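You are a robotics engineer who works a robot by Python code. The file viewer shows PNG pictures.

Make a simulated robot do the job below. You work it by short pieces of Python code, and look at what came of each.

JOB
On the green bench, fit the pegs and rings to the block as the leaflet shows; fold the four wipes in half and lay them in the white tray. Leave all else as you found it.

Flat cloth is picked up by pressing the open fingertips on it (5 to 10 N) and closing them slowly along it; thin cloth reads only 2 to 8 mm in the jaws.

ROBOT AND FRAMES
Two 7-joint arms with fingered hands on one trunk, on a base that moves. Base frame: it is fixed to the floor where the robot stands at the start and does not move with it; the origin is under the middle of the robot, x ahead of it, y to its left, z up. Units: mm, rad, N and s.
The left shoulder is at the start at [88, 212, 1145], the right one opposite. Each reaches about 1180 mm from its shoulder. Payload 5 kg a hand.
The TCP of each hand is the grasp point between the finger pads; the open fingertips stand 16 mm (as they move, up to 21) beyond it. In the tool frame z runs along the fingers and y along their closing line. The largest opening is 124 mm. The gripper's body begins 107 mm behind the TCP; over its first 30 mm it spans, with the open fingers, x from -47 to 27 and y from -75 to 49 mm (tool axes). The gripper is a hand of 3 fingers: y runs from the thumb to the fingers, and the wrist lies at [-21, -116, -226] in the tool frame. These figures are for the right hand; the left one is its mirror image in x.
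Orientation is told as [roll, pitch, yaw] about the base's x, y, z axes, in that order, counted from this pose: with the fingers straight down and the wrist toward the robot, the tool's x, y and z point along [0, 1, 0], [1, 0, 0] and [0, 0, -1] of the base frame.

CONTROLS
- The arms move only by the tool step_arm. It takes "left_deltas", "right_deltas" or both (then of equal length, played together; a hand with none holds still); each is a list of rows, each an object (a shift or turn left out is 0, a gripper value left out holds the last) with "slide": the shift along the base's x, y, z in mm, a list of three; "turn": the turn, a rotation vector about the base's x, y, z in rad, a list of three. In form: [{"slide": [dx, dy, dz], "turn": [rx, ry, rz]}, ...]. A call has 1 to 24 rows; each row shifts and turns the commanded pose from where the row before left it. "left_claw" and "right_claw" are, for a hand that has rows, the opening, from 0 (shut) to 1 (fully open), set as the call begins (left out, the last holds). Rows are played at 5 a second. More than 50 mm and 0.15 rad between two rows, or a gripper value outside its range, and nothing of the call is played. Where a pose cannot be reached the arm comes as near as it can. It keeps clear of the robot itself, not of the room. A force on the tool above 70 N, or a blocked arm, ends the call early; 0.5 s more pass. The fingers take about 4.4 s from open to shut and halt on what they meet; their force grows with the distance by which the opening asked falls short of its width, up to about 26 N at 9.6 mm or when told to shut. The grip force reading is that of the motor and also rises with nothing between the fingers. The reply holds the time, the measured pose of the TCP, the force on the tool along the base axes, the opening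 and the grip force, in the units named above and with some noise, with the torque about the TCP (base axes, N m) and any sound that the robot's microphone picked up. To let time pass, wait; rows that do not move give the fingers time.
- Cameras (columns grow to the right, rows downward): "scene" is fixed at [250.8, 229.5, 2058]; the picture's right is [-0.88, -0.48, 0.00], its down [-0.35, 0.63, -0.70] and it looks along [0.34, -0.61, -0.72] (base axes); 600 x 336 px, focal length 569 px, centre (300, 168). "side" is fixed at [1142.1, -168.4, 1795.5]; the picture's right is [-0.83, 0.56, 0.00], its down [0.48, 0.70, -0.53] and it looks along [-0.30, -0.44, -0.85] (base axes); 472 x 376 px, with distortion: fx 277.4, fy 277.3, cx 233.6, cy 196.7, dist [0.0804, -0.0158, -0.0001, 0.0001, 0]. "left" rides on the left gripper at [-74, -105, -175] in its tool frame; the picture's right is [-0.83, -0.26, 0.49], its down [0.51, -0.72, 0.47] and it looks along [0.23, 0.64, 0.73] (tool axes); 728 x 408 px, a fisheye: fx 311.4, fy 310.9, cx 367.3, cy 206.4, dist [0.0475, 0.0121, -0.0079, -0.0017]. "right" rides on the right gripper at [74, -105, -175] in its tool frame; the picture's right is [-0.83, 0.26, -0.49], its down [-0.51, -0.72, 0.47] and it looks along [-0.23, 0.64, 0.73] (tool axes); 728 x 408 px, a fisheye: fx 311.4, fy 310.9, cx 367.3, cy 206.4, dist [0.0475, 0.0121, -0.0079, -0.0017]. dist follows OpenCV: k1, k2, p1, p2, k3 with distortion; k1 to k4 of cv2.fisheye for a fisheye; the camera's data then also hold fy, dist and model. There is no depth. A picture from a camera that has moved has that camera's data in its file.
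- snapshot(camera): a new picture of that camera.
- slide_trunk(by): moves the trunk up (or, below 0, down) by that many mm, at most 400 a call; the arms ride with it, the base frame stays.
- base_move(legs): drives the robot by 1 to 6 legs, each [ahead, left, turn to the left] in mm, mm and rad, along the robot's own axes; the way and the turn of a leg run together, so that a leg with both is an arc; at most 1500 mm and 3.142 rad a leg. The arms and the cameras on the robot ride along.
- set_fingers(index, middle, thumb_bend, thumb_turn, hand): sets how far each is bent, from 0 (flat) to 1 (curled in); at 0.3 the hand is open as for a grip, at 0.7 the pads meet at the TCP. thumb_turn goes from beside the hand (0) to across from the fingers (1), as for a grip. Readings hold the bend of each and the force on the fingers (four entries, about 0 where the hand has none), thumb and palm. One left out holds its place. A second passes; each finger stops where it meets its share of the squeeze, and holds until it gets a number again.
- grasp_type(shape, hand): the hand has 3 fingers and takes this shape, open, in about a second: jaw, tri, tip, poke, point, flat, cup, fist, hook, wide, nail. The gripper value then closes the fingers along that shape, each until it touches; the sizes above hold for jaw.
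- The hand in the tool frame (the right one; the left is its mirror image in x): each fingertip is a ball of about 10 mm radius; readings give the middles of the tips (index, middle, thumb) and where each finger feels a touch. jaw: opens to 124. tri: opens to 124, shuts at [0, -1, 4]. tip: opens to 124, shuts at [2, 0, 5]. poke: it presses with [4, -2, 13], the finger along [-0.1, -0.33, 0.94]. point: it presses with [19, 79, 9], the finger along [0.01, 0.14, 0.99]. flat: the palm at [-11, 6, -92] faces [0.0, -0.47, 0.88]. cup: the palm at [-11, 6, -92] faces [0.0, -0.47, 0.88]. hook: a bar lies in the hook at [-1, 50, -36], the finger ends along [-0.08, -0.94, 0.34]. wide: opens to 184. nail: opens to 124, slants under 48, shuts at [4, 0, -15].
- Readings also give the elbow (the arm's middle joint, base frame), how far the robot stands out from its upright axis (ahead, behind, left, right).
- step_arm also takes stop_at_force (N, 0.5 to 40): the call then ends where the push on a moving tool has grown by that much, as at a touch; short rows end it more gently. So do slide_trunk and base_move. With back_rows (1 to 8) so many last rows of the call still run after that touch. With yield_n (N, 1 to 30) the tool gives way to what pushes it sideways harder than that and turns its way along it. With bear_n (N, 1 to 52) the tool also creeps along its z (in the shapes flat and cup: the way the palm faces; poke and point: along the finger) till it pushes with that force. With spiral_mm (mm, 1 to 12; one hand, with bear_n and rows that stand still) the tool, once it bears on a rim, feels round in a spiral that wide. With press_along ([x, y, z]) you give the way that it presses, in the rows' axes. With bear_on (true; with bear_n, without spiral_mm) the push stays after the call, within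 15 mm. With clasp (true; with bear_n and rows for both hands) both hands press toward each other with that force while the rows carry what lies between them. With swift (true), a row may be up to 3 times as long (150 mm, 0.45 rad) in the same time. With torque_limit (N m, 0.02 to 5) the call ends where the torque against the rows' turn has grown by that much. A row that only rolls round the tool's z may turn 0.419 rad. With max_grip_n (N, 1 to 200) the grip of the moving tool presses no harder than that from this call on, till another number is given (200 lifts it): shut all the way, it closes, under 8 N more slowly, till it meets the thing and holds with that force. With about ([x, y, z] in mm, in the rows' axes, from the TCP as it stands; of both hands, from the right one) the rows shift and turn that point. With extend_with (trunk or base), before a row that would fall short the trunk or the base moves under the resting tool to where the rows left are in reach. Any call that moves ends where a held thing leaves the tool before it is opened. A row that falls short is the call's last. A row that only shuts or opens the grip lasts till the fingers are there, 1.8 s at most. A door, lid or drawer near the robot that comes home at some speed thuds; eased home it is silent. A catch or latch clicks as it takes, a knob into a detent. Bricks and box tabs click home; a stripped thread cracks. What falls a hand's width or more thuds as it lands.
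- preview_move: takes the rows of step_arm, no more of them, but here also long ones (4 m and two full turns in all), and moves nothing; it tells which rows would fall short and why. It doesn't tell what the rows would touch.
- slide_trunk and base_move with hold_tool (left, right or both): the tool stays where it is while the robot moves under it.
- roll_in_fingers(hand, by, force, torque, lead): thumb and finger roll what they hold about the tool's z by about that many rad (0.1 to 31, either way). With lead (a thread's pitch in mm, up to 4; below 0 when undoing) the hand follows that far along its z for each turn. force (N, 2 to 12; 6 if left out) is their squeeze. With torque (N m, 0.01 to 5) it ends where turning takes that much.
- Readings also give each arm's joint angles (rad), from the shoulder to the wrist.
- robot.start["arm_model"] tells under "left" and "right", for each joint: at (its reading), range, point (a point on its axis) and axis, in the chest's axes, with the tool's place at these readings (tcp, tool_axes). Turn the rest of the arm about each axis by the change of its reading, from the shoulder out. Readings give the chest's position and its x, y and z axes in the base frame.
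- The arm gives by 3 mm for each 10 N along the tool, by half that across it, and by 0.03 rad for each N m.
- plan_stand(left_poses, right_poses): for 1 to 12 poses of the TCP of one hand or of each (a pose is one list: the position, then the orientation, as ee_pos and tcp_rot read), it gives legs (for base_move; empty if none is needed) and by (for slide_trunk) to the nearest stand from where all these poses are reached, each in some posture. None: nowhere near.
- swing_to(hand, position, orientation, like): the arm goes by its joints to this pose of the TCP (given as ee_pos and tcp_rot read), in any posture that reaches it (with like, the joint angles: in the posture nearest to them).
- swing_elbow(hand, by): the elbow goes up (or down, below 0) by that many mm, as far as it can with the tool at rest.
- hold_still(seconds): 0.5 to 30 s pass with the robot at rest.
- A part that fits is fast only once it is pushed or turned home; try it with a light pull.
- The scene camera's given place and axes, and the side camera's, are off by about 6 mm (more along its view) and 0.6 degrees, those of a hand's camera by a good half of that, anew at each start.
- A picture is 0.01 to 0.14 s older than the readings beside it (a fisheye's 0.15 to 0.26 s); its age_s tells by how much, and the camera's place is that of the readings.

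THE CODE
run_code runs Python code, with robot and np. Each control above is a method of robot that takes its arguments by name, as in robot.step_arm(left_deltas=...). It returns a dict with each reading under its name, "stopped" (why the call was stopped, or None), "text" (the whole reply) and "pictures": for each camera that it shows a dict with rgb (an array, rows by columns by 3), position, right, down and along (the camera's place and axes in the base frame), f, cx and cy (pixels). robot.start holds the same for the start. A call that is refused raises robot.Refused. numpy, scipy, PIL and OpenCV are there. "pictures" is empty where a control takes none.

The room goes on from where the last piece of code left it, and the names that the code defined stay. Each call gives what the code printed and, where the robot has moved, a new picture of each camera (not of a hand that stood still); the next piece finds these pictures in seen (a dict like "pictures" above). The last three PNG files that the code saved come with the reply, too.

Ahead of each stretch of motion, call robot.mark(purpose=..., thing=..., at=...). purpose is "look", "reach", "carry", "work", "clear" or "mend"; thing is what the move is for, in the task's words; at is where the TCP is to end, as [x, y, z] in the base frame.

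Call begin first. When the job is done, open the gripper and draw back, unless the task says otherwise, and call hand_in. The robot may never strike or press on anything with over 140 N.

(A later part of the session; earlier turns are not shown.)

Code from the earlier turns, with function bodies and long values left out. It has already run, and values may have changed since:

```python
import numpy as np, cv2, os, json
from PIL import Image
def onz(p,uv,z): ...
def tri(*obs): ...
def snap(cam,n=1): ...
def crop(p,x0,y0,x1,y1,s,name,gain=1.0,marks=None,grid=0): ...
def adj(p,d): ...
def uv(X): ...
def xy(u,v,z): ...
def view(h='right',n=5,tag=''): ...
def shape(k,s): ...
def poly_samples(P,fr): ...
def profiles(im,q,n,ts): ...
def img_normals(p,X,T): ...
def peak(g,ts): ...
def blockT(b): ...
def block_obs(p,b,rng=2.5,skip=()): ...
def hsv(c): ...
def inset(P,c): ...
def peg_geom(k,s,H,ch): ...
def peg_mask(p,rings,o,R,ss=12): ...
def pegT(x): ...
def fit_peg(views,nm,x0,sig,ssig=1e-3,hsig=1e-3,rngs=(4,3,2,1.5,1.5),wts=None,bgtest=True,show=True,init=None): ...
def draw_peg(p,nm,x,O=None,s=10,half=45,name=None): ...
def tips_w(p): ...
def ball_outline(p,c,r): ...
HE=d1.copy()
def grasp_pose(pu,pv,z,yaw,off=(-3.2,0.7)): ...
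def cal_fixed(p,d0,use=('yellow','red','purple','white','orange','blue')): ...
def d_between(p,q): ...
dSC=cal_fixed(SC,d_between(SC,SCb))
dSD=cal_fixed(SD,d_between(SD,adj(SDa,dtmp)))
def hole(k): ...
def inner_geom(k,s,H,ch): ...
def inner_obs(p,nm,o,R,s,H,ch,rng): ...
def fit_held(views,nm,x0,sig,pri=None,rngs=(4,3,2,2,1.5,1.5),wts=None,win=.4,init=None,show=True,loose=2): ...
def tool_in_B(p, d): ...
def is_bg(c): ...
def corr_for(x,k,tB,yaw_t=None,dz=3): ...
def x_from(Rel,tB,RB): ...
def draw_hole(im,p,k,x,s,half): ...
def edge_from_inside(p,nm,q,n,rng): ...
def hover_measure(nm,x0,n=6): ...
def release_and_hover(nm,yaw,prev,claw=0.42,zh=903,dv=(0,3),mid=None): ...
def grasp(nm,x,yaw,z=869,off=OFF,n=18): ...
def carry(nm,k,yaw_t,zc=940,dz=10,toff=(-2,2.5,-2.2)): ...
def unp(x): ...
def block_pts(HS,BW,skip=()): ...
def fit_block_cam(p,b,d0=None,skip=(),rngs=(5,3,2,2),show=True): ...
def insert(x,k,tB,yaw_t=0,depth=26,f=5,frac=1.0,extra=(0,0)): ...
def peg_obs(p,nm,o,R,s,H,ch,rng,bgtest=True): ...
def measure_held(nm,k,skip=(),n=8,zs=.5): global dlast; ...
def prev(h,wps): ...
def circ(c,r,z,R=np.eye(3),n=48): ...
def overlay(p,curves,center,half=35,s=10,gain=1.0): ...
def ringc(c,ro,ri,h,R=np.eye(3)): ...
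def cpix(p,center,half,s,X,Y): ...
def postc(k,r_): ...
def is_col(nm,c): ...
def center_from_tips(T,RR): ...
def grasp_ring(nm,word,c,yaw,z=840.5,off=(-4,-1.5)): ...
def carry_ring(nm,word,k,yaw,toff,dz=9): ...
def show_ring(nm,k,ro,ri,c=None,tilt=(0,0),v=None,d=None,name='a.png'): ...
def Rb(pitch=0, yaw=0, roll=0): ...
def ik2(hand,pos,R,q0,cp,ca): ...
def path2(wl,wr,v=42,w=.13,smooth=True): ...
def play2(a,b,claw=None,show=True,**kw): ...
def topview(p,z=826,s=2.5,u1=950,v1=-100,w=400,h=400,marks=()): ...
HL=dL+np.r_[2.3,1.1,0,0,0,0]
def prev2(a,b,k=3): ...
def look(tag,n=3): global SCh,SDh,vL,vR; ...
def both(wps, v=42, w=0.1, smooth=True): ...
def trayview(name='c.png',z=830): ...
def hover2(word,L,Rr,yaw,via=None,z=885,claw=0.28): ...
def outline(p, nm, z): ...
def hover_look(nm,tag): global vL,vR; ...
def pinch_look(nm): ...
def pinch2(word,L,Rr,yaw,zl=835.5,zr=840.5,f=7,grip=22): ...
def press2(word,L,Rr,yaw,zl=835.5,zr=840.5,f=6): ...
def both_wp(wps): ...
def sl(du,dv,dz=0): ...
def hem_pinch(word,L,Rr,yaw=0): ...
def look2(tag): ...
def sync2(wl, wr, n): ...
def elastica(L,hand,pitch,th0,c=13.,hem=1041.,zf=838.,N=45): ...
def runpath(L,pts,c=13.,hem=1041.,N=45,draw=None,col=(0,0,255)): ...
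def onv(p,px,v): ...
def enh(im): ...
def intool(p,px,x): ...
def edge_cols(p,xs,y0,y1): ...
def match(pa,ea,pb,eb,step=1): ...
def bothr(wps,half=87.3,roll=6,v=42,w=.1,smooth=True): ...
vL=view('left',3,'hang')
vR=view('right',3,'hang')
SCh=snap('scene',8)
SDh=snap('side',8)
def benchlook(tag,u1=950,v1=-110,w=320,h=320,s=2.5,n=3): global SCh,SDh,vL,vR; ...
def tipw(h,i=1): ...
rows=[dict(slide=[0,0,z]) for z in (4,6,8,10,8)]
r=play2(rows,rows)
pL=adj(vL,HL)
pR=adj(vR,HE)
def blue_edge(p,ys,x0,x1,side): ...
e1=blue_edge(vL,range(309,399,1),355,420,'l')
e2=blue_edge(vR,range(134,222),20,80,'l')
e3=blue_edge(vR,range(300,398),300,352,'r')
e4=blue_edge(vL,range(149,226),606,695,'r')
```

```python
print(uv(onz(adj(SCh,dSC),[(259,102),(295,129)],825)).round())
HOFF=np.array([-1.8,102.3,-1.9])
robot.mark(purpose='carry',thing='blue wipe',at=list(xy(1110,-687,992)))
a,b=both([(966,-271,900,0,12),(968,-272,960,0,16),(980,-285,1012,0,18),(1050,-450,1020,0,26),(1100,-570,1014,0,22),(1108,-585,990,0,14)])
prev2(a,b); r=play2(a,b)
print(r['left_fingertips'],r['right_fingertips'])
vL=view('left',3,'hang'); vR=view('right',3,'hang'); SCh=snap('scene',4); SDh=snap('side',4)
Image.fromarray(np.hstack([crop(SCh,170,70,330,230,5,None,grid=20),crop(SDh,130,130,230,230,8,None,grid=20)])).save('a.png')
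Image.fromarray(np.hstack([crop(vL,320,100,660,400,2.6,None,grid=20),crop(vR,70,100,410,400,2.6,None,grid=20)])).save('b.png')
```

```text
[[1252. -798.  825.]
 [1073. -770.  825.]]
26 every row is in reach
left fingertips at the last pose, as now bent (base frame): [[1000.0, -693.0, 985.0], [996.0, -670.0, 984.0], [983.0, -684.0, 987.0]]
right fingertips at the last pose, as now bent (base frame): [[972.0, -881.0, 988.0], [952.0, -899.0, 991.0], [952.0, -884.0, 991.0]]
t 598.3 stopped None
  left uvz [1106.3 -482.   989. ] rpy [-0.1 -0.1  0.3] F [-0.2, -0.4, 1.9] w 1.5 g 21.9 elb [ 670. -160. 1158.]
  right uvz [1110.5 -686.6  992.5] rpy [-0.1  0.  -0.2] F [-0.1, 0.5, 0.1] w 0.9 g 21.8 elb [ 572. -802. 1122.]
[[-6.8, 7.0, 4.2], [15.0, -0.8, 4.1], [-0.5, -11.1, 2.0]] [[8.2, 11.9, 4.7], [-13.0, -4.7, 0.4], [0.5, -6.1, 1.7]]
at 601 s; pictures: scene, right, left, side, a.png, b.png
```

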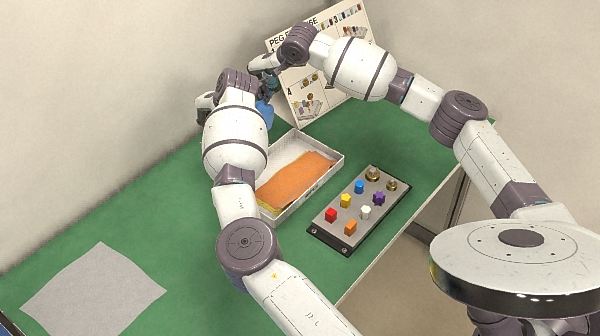

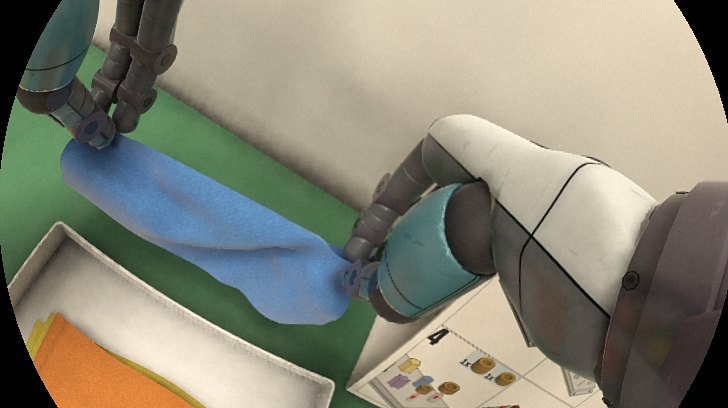

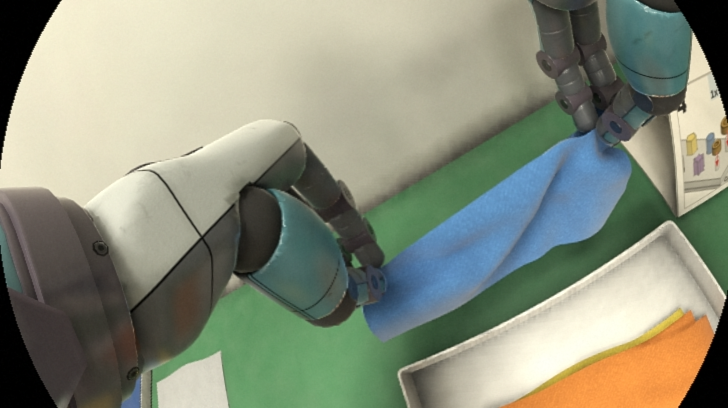

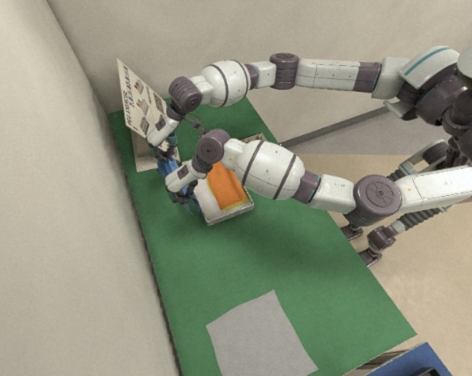

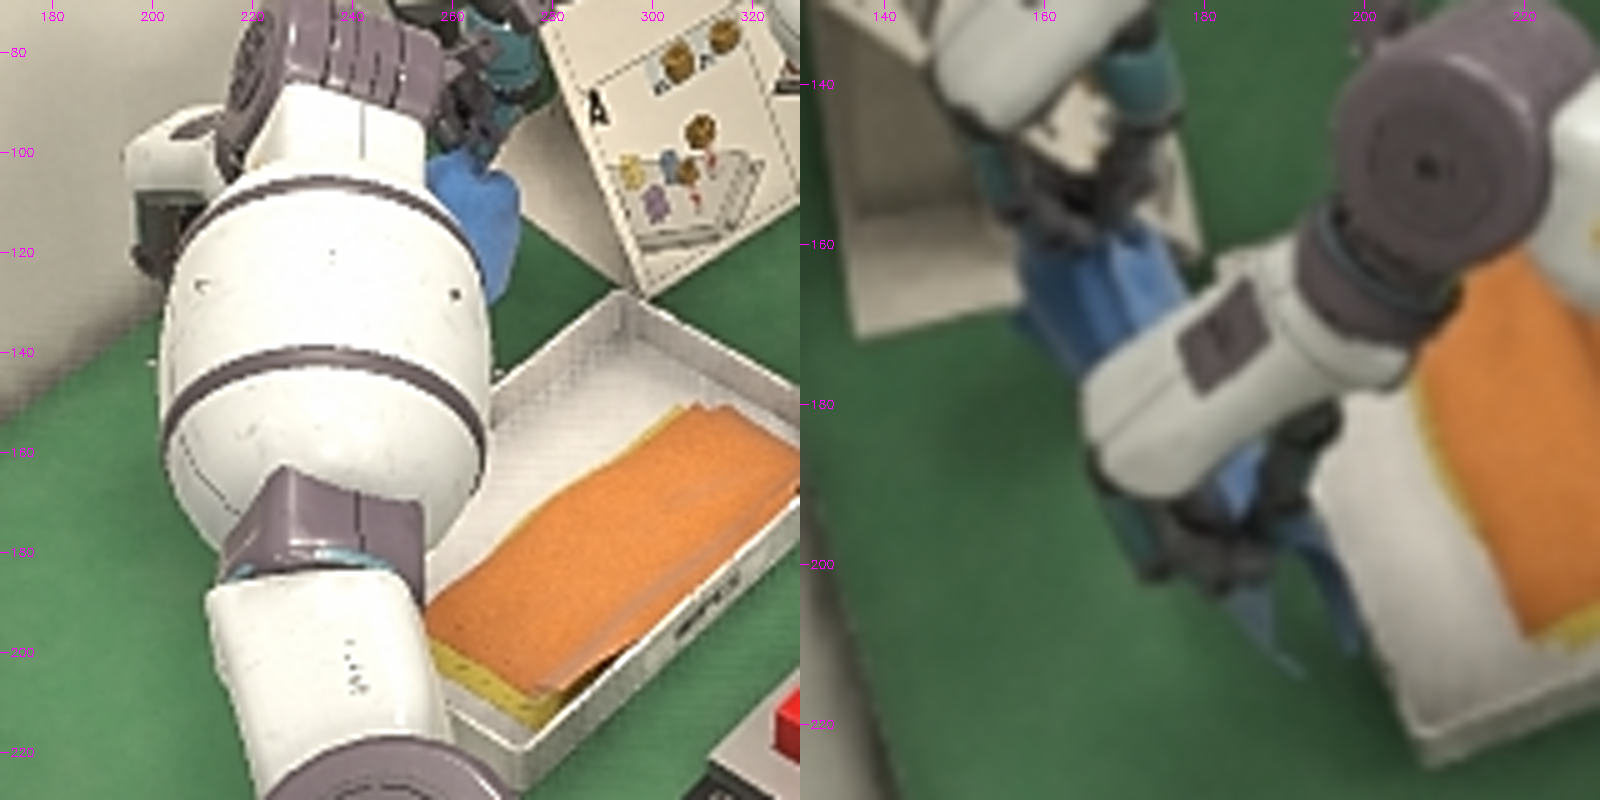

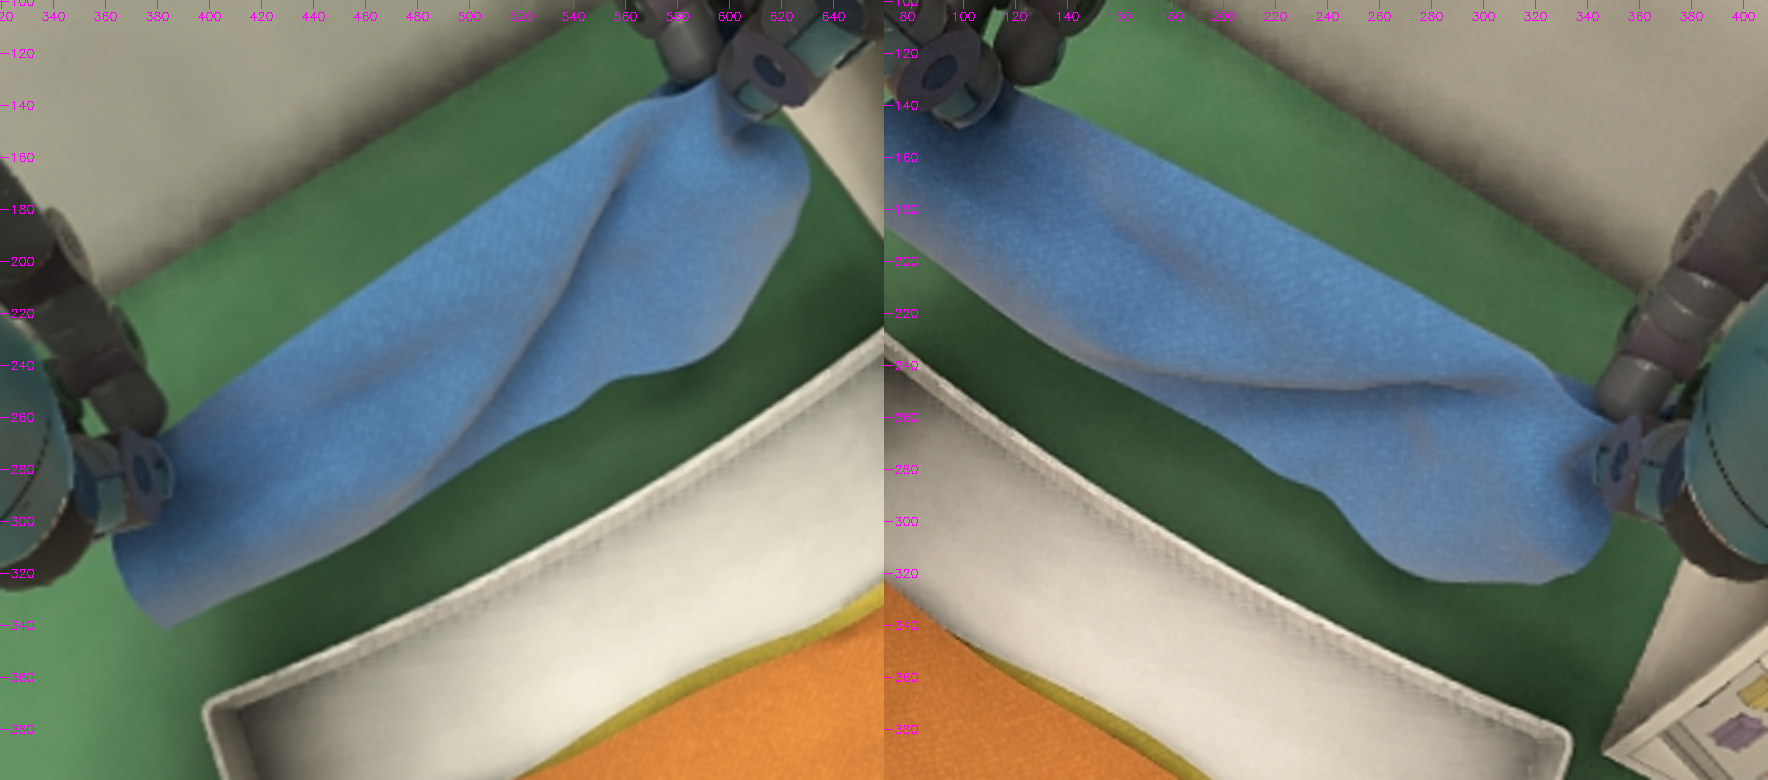

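```python
pL=adj(vL,HL); pR=adj(vR,HE); pL['position']=pL['position']+xy(4,-2.5,4); pD=adj(SDh,dSD)
X,e=tri((pL,[(383,341)]),(pD,[(199,211.5)])); print('near-left',uv(X).round(1),e)
for z in(900,890,880,870,860,850): print(z,uv(onz(pL,[(383,341)],z))[0].round(1),uv(onz(pD,[(199,211.5),(192.5,214),(156.5,169)],z)).round(1).tolist())
for a_,b_ in (((553,246),(238,288)),((598,232),(283,323)),((630,170),(345,310))):
    X,e=tri((pL,[a_]),(pR,[b_])); print(uv(X).round(1),e)
Image.fromarray(np.hstack([crop(vR,45,120,185,260,6,None,grid=10,gain=1.2),crop(SDh,145,150,215,220,12,None,grid=10,gain=1.5)])).save('a.png')
```

```text
near-left [1077.9 -450.   915.1] [1.8, 1.8]
900 [1084.2 -444.   900. ] [[1074.9, -457.9, 900.0], [1100.4, -457.8, 900.0], [1164.7, -716.2, 900.0]]
890 [1087.3 -439.7  890. ] [[1074.1, -463.6, 890.0], [1099.8, -463.5, 890.0], [1164.9, -724.8, 890.0]]
880 [1090.3 -435.4  880. ] [[1073.3, -469.4, 880.0], [1099.3, -469.3, 880.0], [1165.0, -733.4, 880.0]]
870 [1093.3 -431.1  870. ] [[1072.4, -475.1, 870.0], [1098.7, -475.0, 870.0], [1165.2, -742.0, 870.0]]
860 [1096.4 -426.8  860. ] [[1071.6, -480.9, 860.0], [1098.2, -480.8, 860.0], [1165.4, -750.6, 860.0]]
850 [1099.4 -422.5  850. ] [[1070.7, -486.6, 850.0], [1097.6, -486.5, 850.0], [1165.5, -759.3, 850.0]]
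[1087.7 -618.7  902.5] [1.6, 1.6]
[1087.9 -672.7  864.6] [1.3, 1.3]
[1096.7 -701.1  938.7] [1.7, 1.7]
at 601 s; pictures: a.png
```

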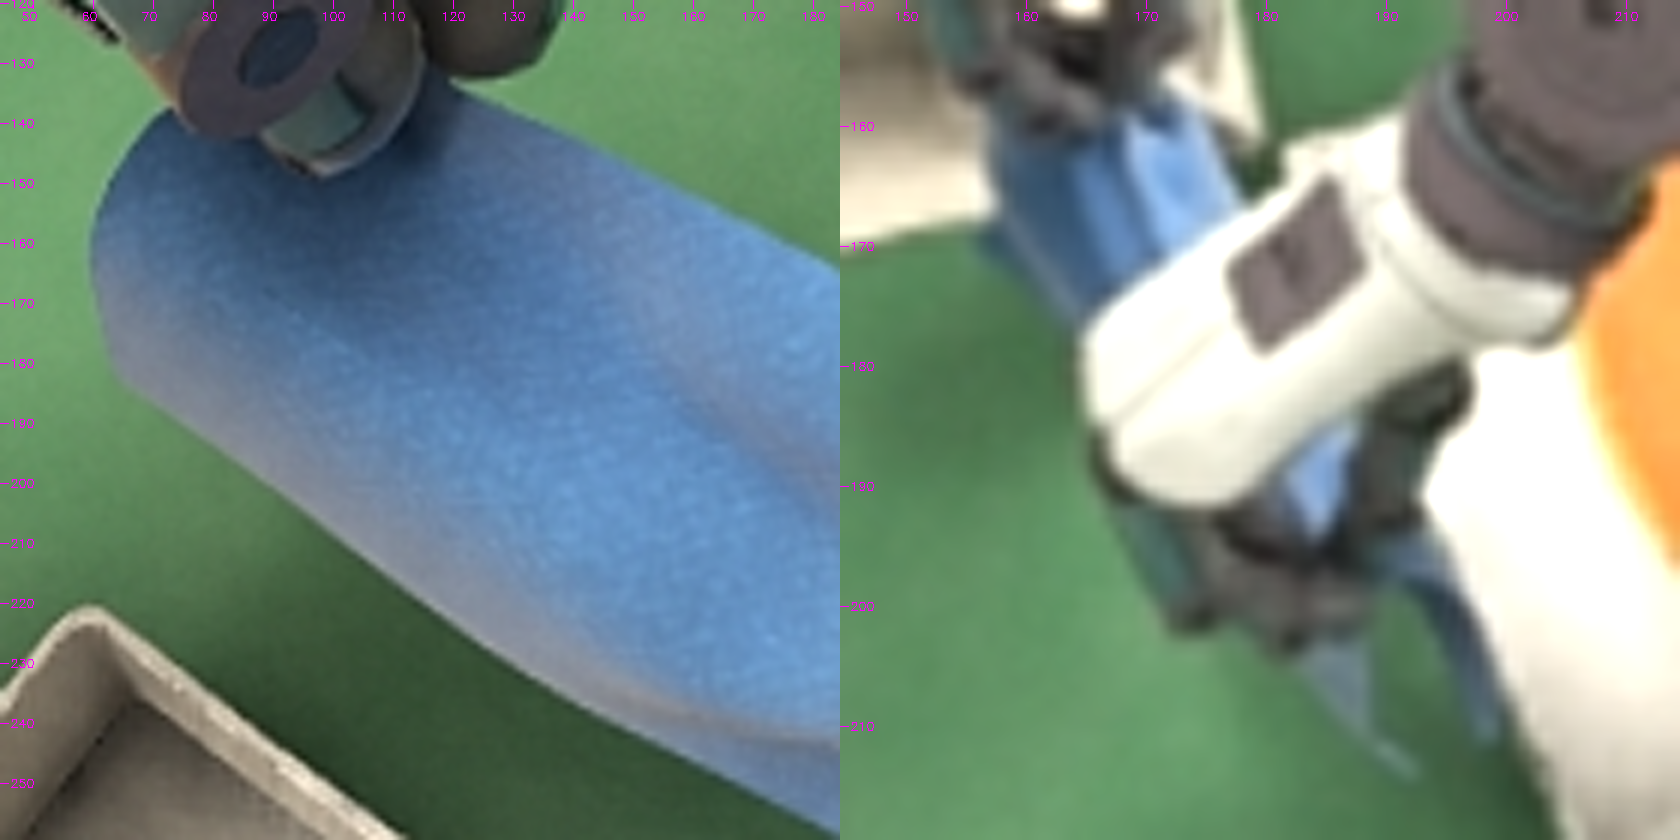

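```python
robot.mark(purpose='carry',thing='blue wipe',at=list(xy(997,-687,912)))
a,b=both([(1122,-585,972,0,14),(1118,-585,952,0,14),(1098,-585,930,0,14),(1060,-585,930,-2,16),(1020,-585,926,-4,16),(995,-585,908,-6,14)])
prev2(a,b); r=play2(a,b)
look2('blue over rim')
```

```text
15 every row is in reach
left fingertips at the last pose, as now bent (base frame): [[889.0, -672.0, 902.0], [885.0, -649.0, 902.0], [872.0, -663.0, 903.0]]
right fingertips at the last pose, as now bent (base frame): [[861.0, -860.0, 907.0], [841.0, -878.0, 908.0], [841.0, -863.0, 908.0]]
t 604.5 stopped None
  left uvz [ 993.8 -483.   905.5] rpy [ 0.1 -5.6 -0. ] F [0.2, -0.1, 2.0] w 1.5 g 21.9 elb [ 674.  -58. 1107.]
  right uvz [ 997.2 -687.4  909.3] rpy [ 0.1 -6.   0.2] F [-0.2, 0.5, -0.2] w 0.9 g 21.9 elb [ 460. -899. 1077.]
at 605 s; pictures: scene, right, left, side, b.png, a.png, c.png
```

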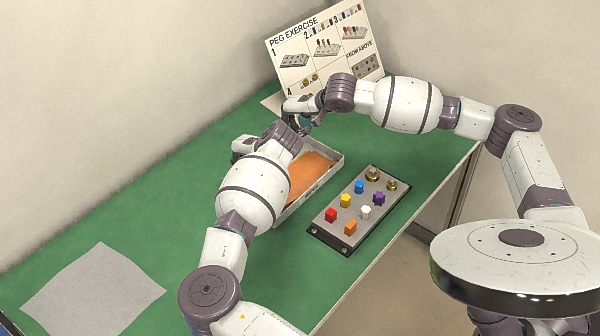

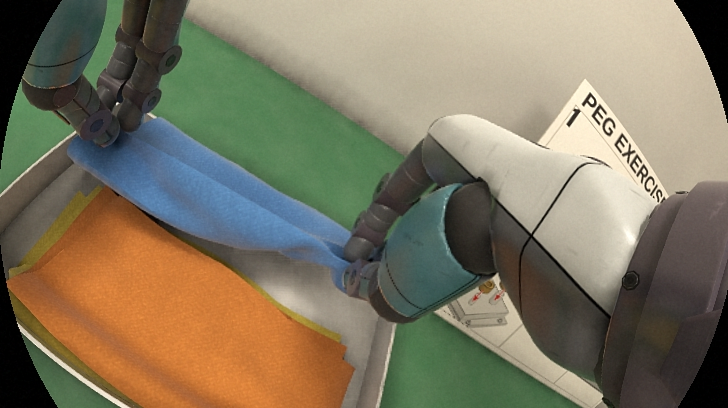

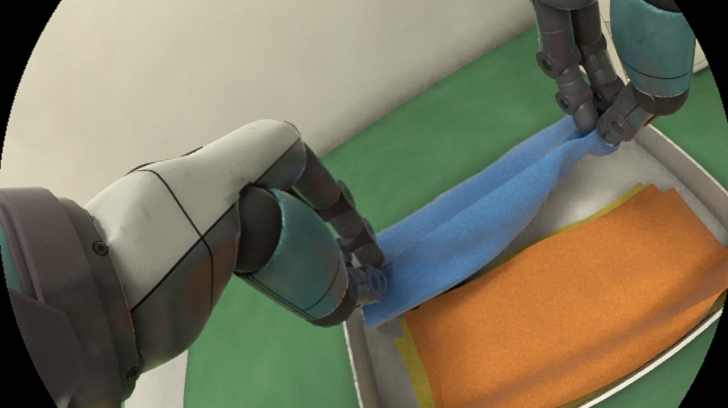

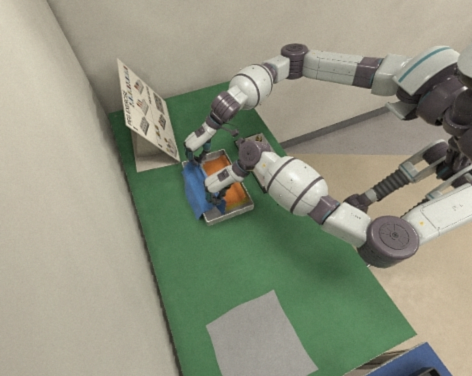

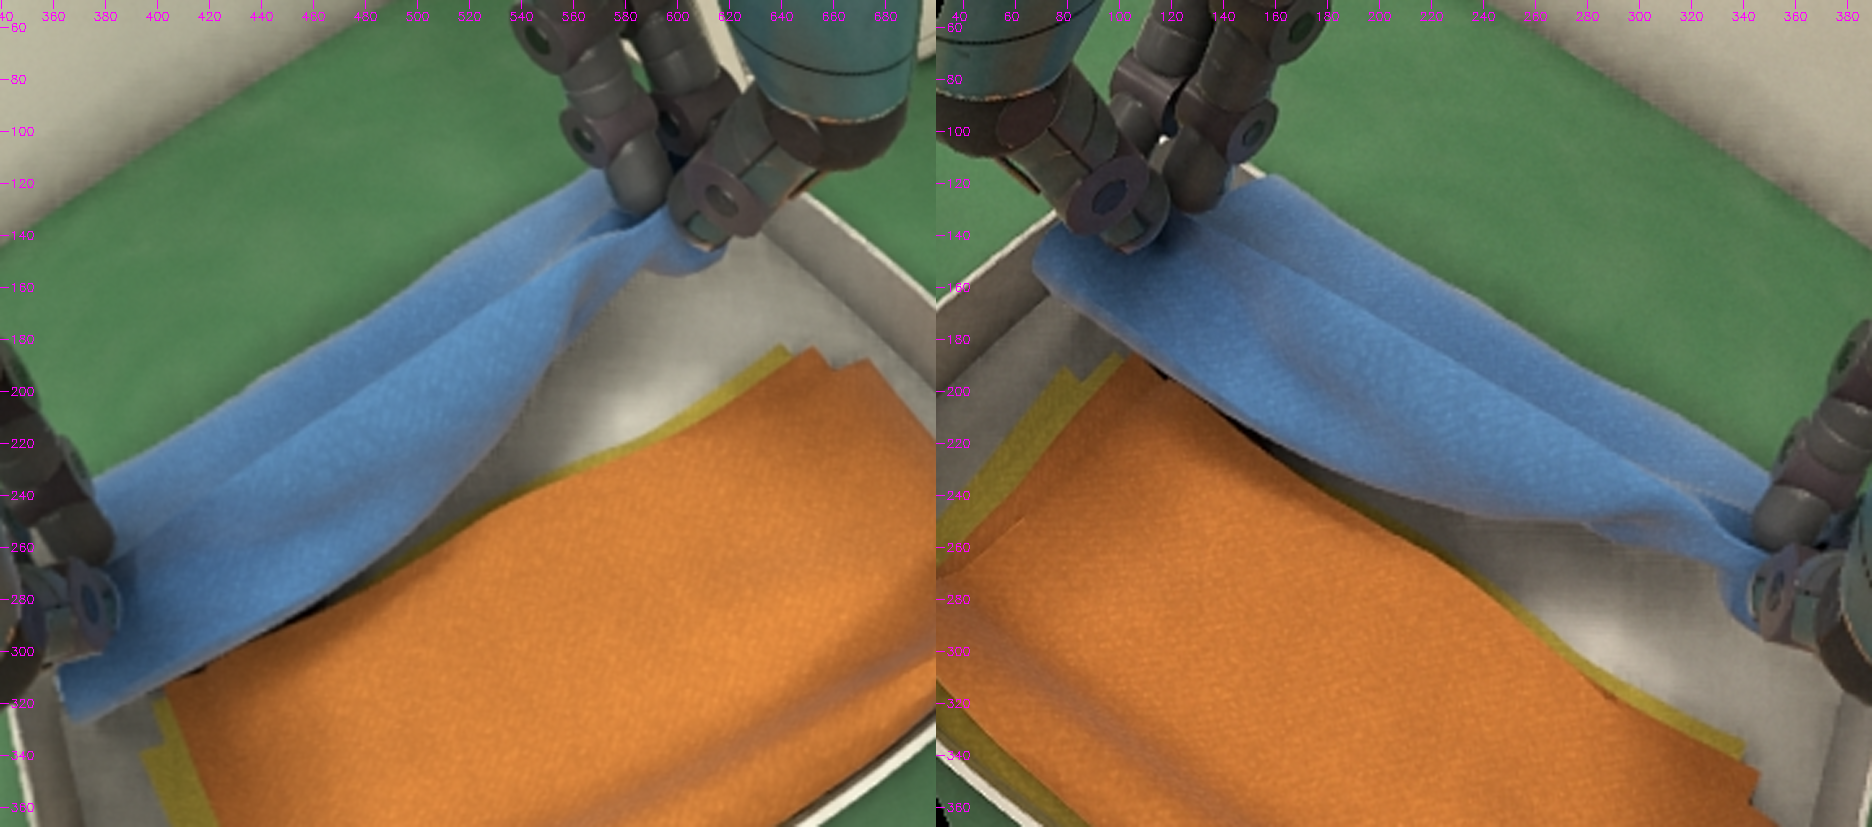

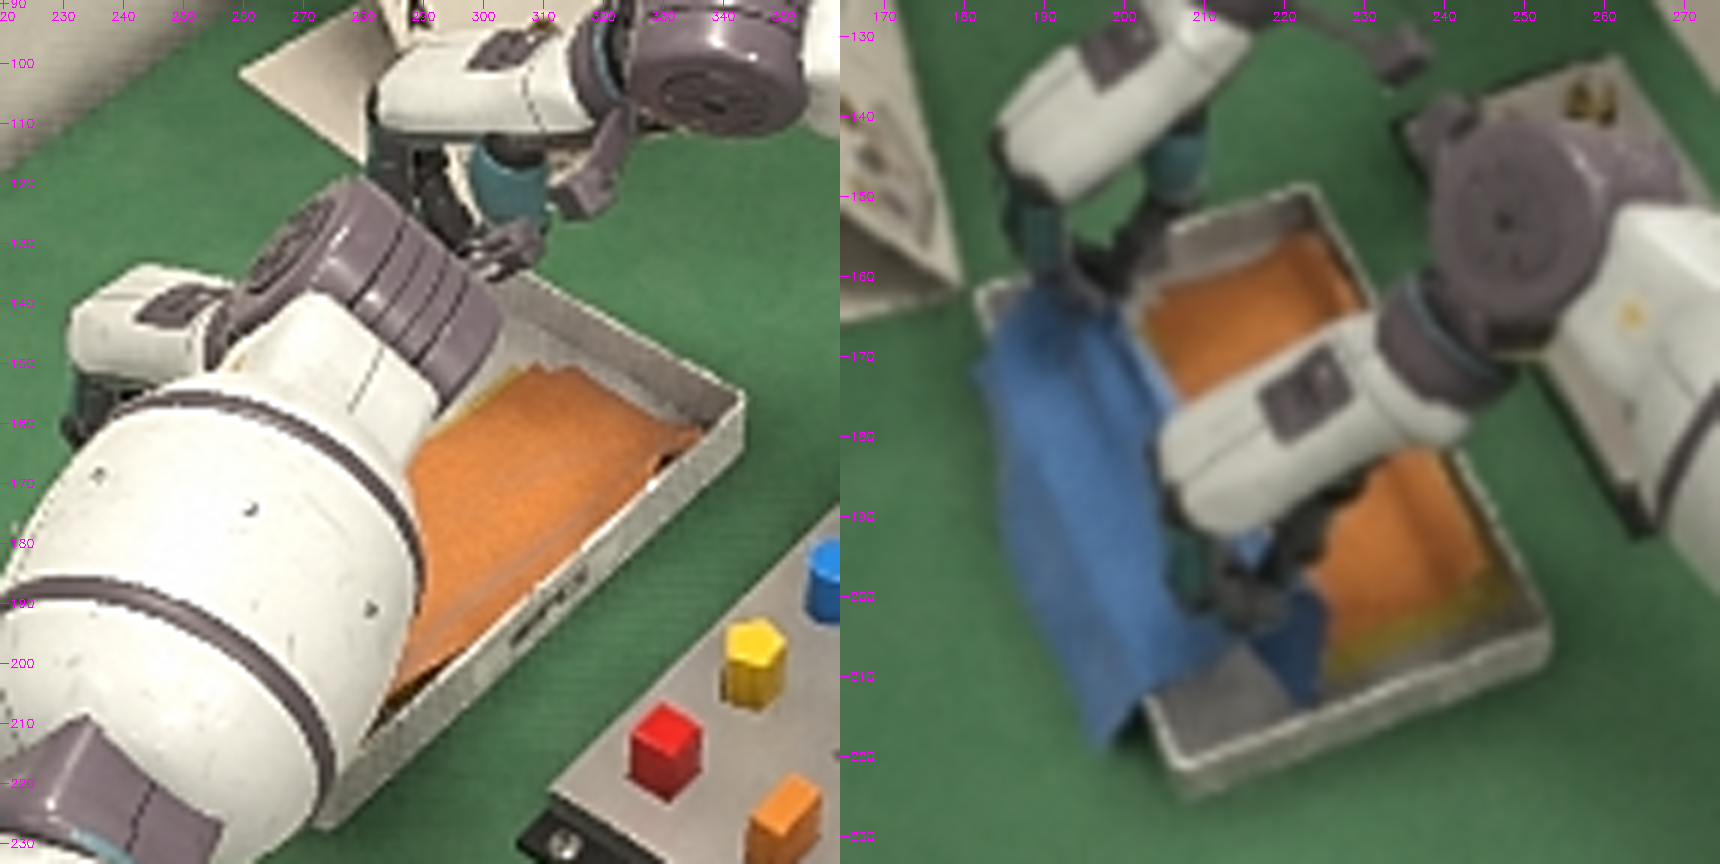

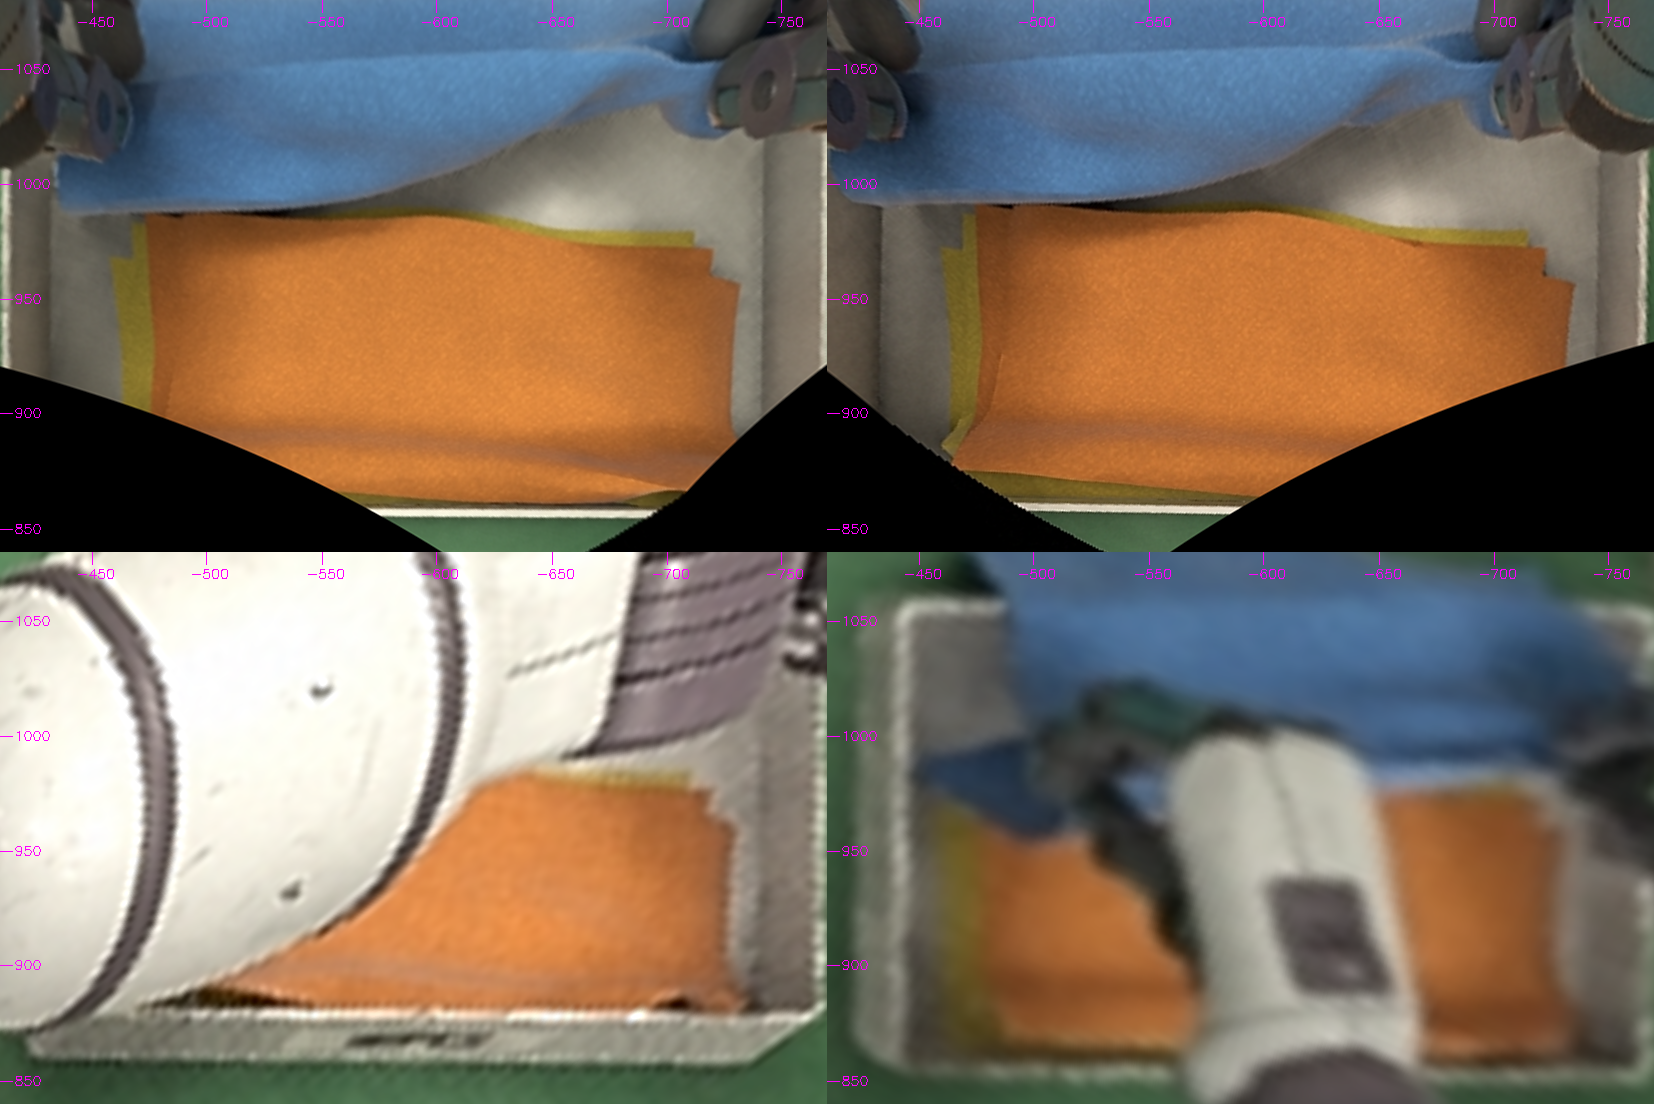

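```python
vL=view('left',5,'rim'); vR=view('right',5,'rim'); SDh=snap('side',8)
pL=adj(vL,HL); pR=adj(vR,HE); pL['position']=pL['position']+xy(4,-2.5,4); pD=adj(SDh,dSD)
for z in(870,860,850,840,830): print(z,uv(onz(pL,[(371,328),(363,312)],z)).round(1).tolist(),uv(onz(pR,[(68,152)],z)).round(1).tolist(),uv(onz(pD,[(223.5,213.5),(197,219.5),(181,172)],z)).round(1).tolist())
Image.fromarray(np.hstack([crop(vL,345,270,445,370,8,None,grid=10,gain=1.4),crop(vR,55,115,155,215,8,None,grid=10,gain=1.4)])).save('a.png')
crop(SDh,185,180,245,230,18,'b.png',grid=5,gain=1.6);
```

```text
870 [[971.7, -461.8, 870.0], [987.6, -458.3, 870.0]] [[974.7, -454.2, 870.0]] [[990.1, -428.5, 870.0], [1091.1, -445.7, 870.0], [1076.2, -684.9, 870.0]]
860 [[976.5, -456.9, 860.0], [993.2, -453.3, 860.0]] [[979.6, -445.9, 860.0]] [[988.3, -433.8, 860.0], [1090.4, -451.1, 860.0], [1075.4, -692.9, 860.0]]
850 [[981.3, -452.1, 850.0], [998.8, -448.2, 850.0]] [[984.5, -437.7, 850.0]] [[986.6, -439.0, 850.0], [1089.8, -456.6, 850.0], [1074.6, -700.9, 850.0]]
840 [[986.2, -447.3, 840.0], [1004.5, -443.2, 840.0]] [[989.4, -429.5, 840.0]] [[984.9, -444.3, 840.0], [1089.1, -462.0, 840.0], [1073.8, -708.9, 840.0]]
830 [[991.0, -442.4, 830.0], [1010.1, -438.2, 830.0]] [[994.3, -421.2, 830.0]] [[983.2, -449.5, 830.0], [1088.5, -467.4, 830.0], [1073.0, -716.9, 830.0]]
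at 605 s; pictures: a.png, b.png
```

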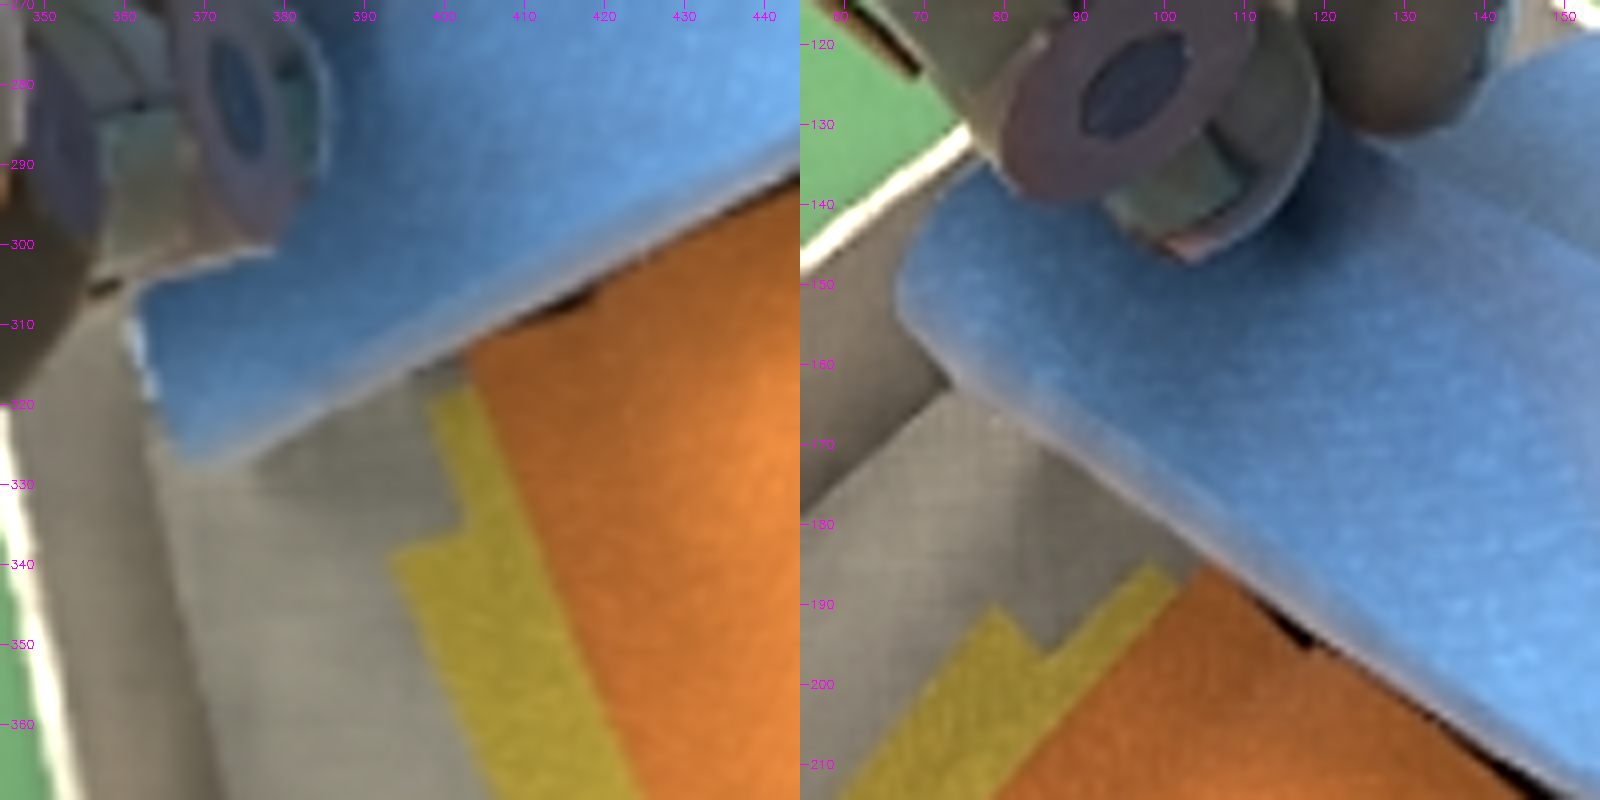

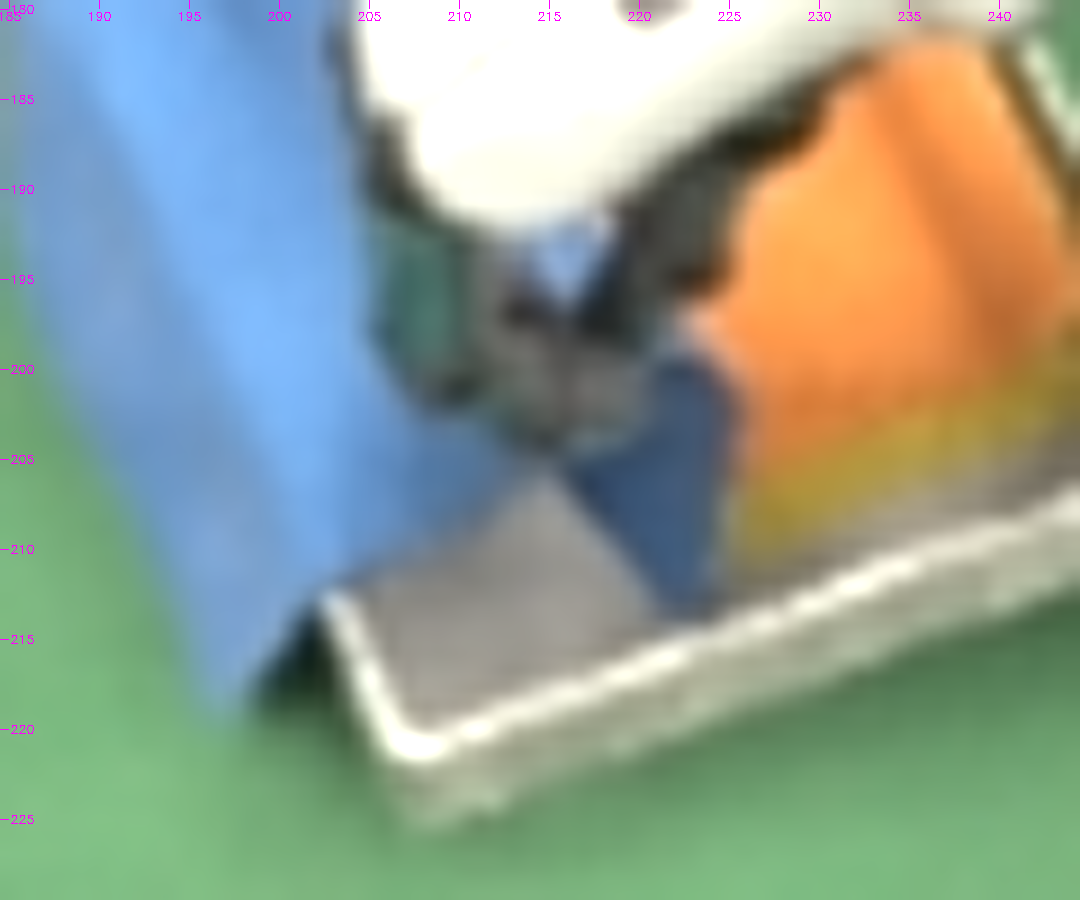

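```python
robot.mark(purpose='carry',thing='blue wipe',at=list(xy(925,-687,862)))
wl=[(xy(1002,-484,917),Rb(-6)),(xy(1026,-486,916),Rb(-6)),(xy(1020,-485,901),Rb(-6)),(xy(995,-483.5,896),Rb(-7)),(xy(968,-483,882),Rb(-8)),(xy(944,-483,866),Rb(-8)),(xy(922,-483,858.5),Rb(-8))]
wr=[(xy(997,-687.4,912),Rb(-6)),(xy(999,-687.4,912),Rb(-6)),(xy(998,-687.4,906),Rb(-6)),(xy(988,-687.4,898),Rb(-7)),(xy(970,-687.4,884),Rb(-8)),(xy(947,-687.4,869),Rb(-8)),(xy(925,-687.4,862),Rb(-8))]
a,b=sync2(wl,wr,[2,3,3,2,3,3,3]); prev2(a,b); r=play2(a,b)
look2('blue laid')
```

```text
21 every row is in reach
left fingertips at the last pose, as now bent (base frame): [[819.0, -659.0, 856.0], [815.0, -635.0, 855.0], [802.0, -649.0, 855.0]]
right fingertips at the last pose, as now bent (base frame): [[790.0, -846.0, 860.0], [770.0, -864.0, 861.0], [770.0, -849.0, 860.0]]
t 609.3 stopped None
  left uvz [ 921.5 -483.2  859.3] rpy [-0.2 -8.1 -0.1] F [-0.1, 0.0, 1.8] w 1.5 g 22.1 elb [ 670.  -31. 1082.]
  right uvz [ 924.7 -687.7  861.4] rpy [-0.2 -8.1 -0. ] F [-0.3, 0.1, -0.3] w 0.9 g 22.0 elb [ 396. -934. 1070.]
at 609 s; pictures: scene, right, left, side, b.png, a.png, c.png
```

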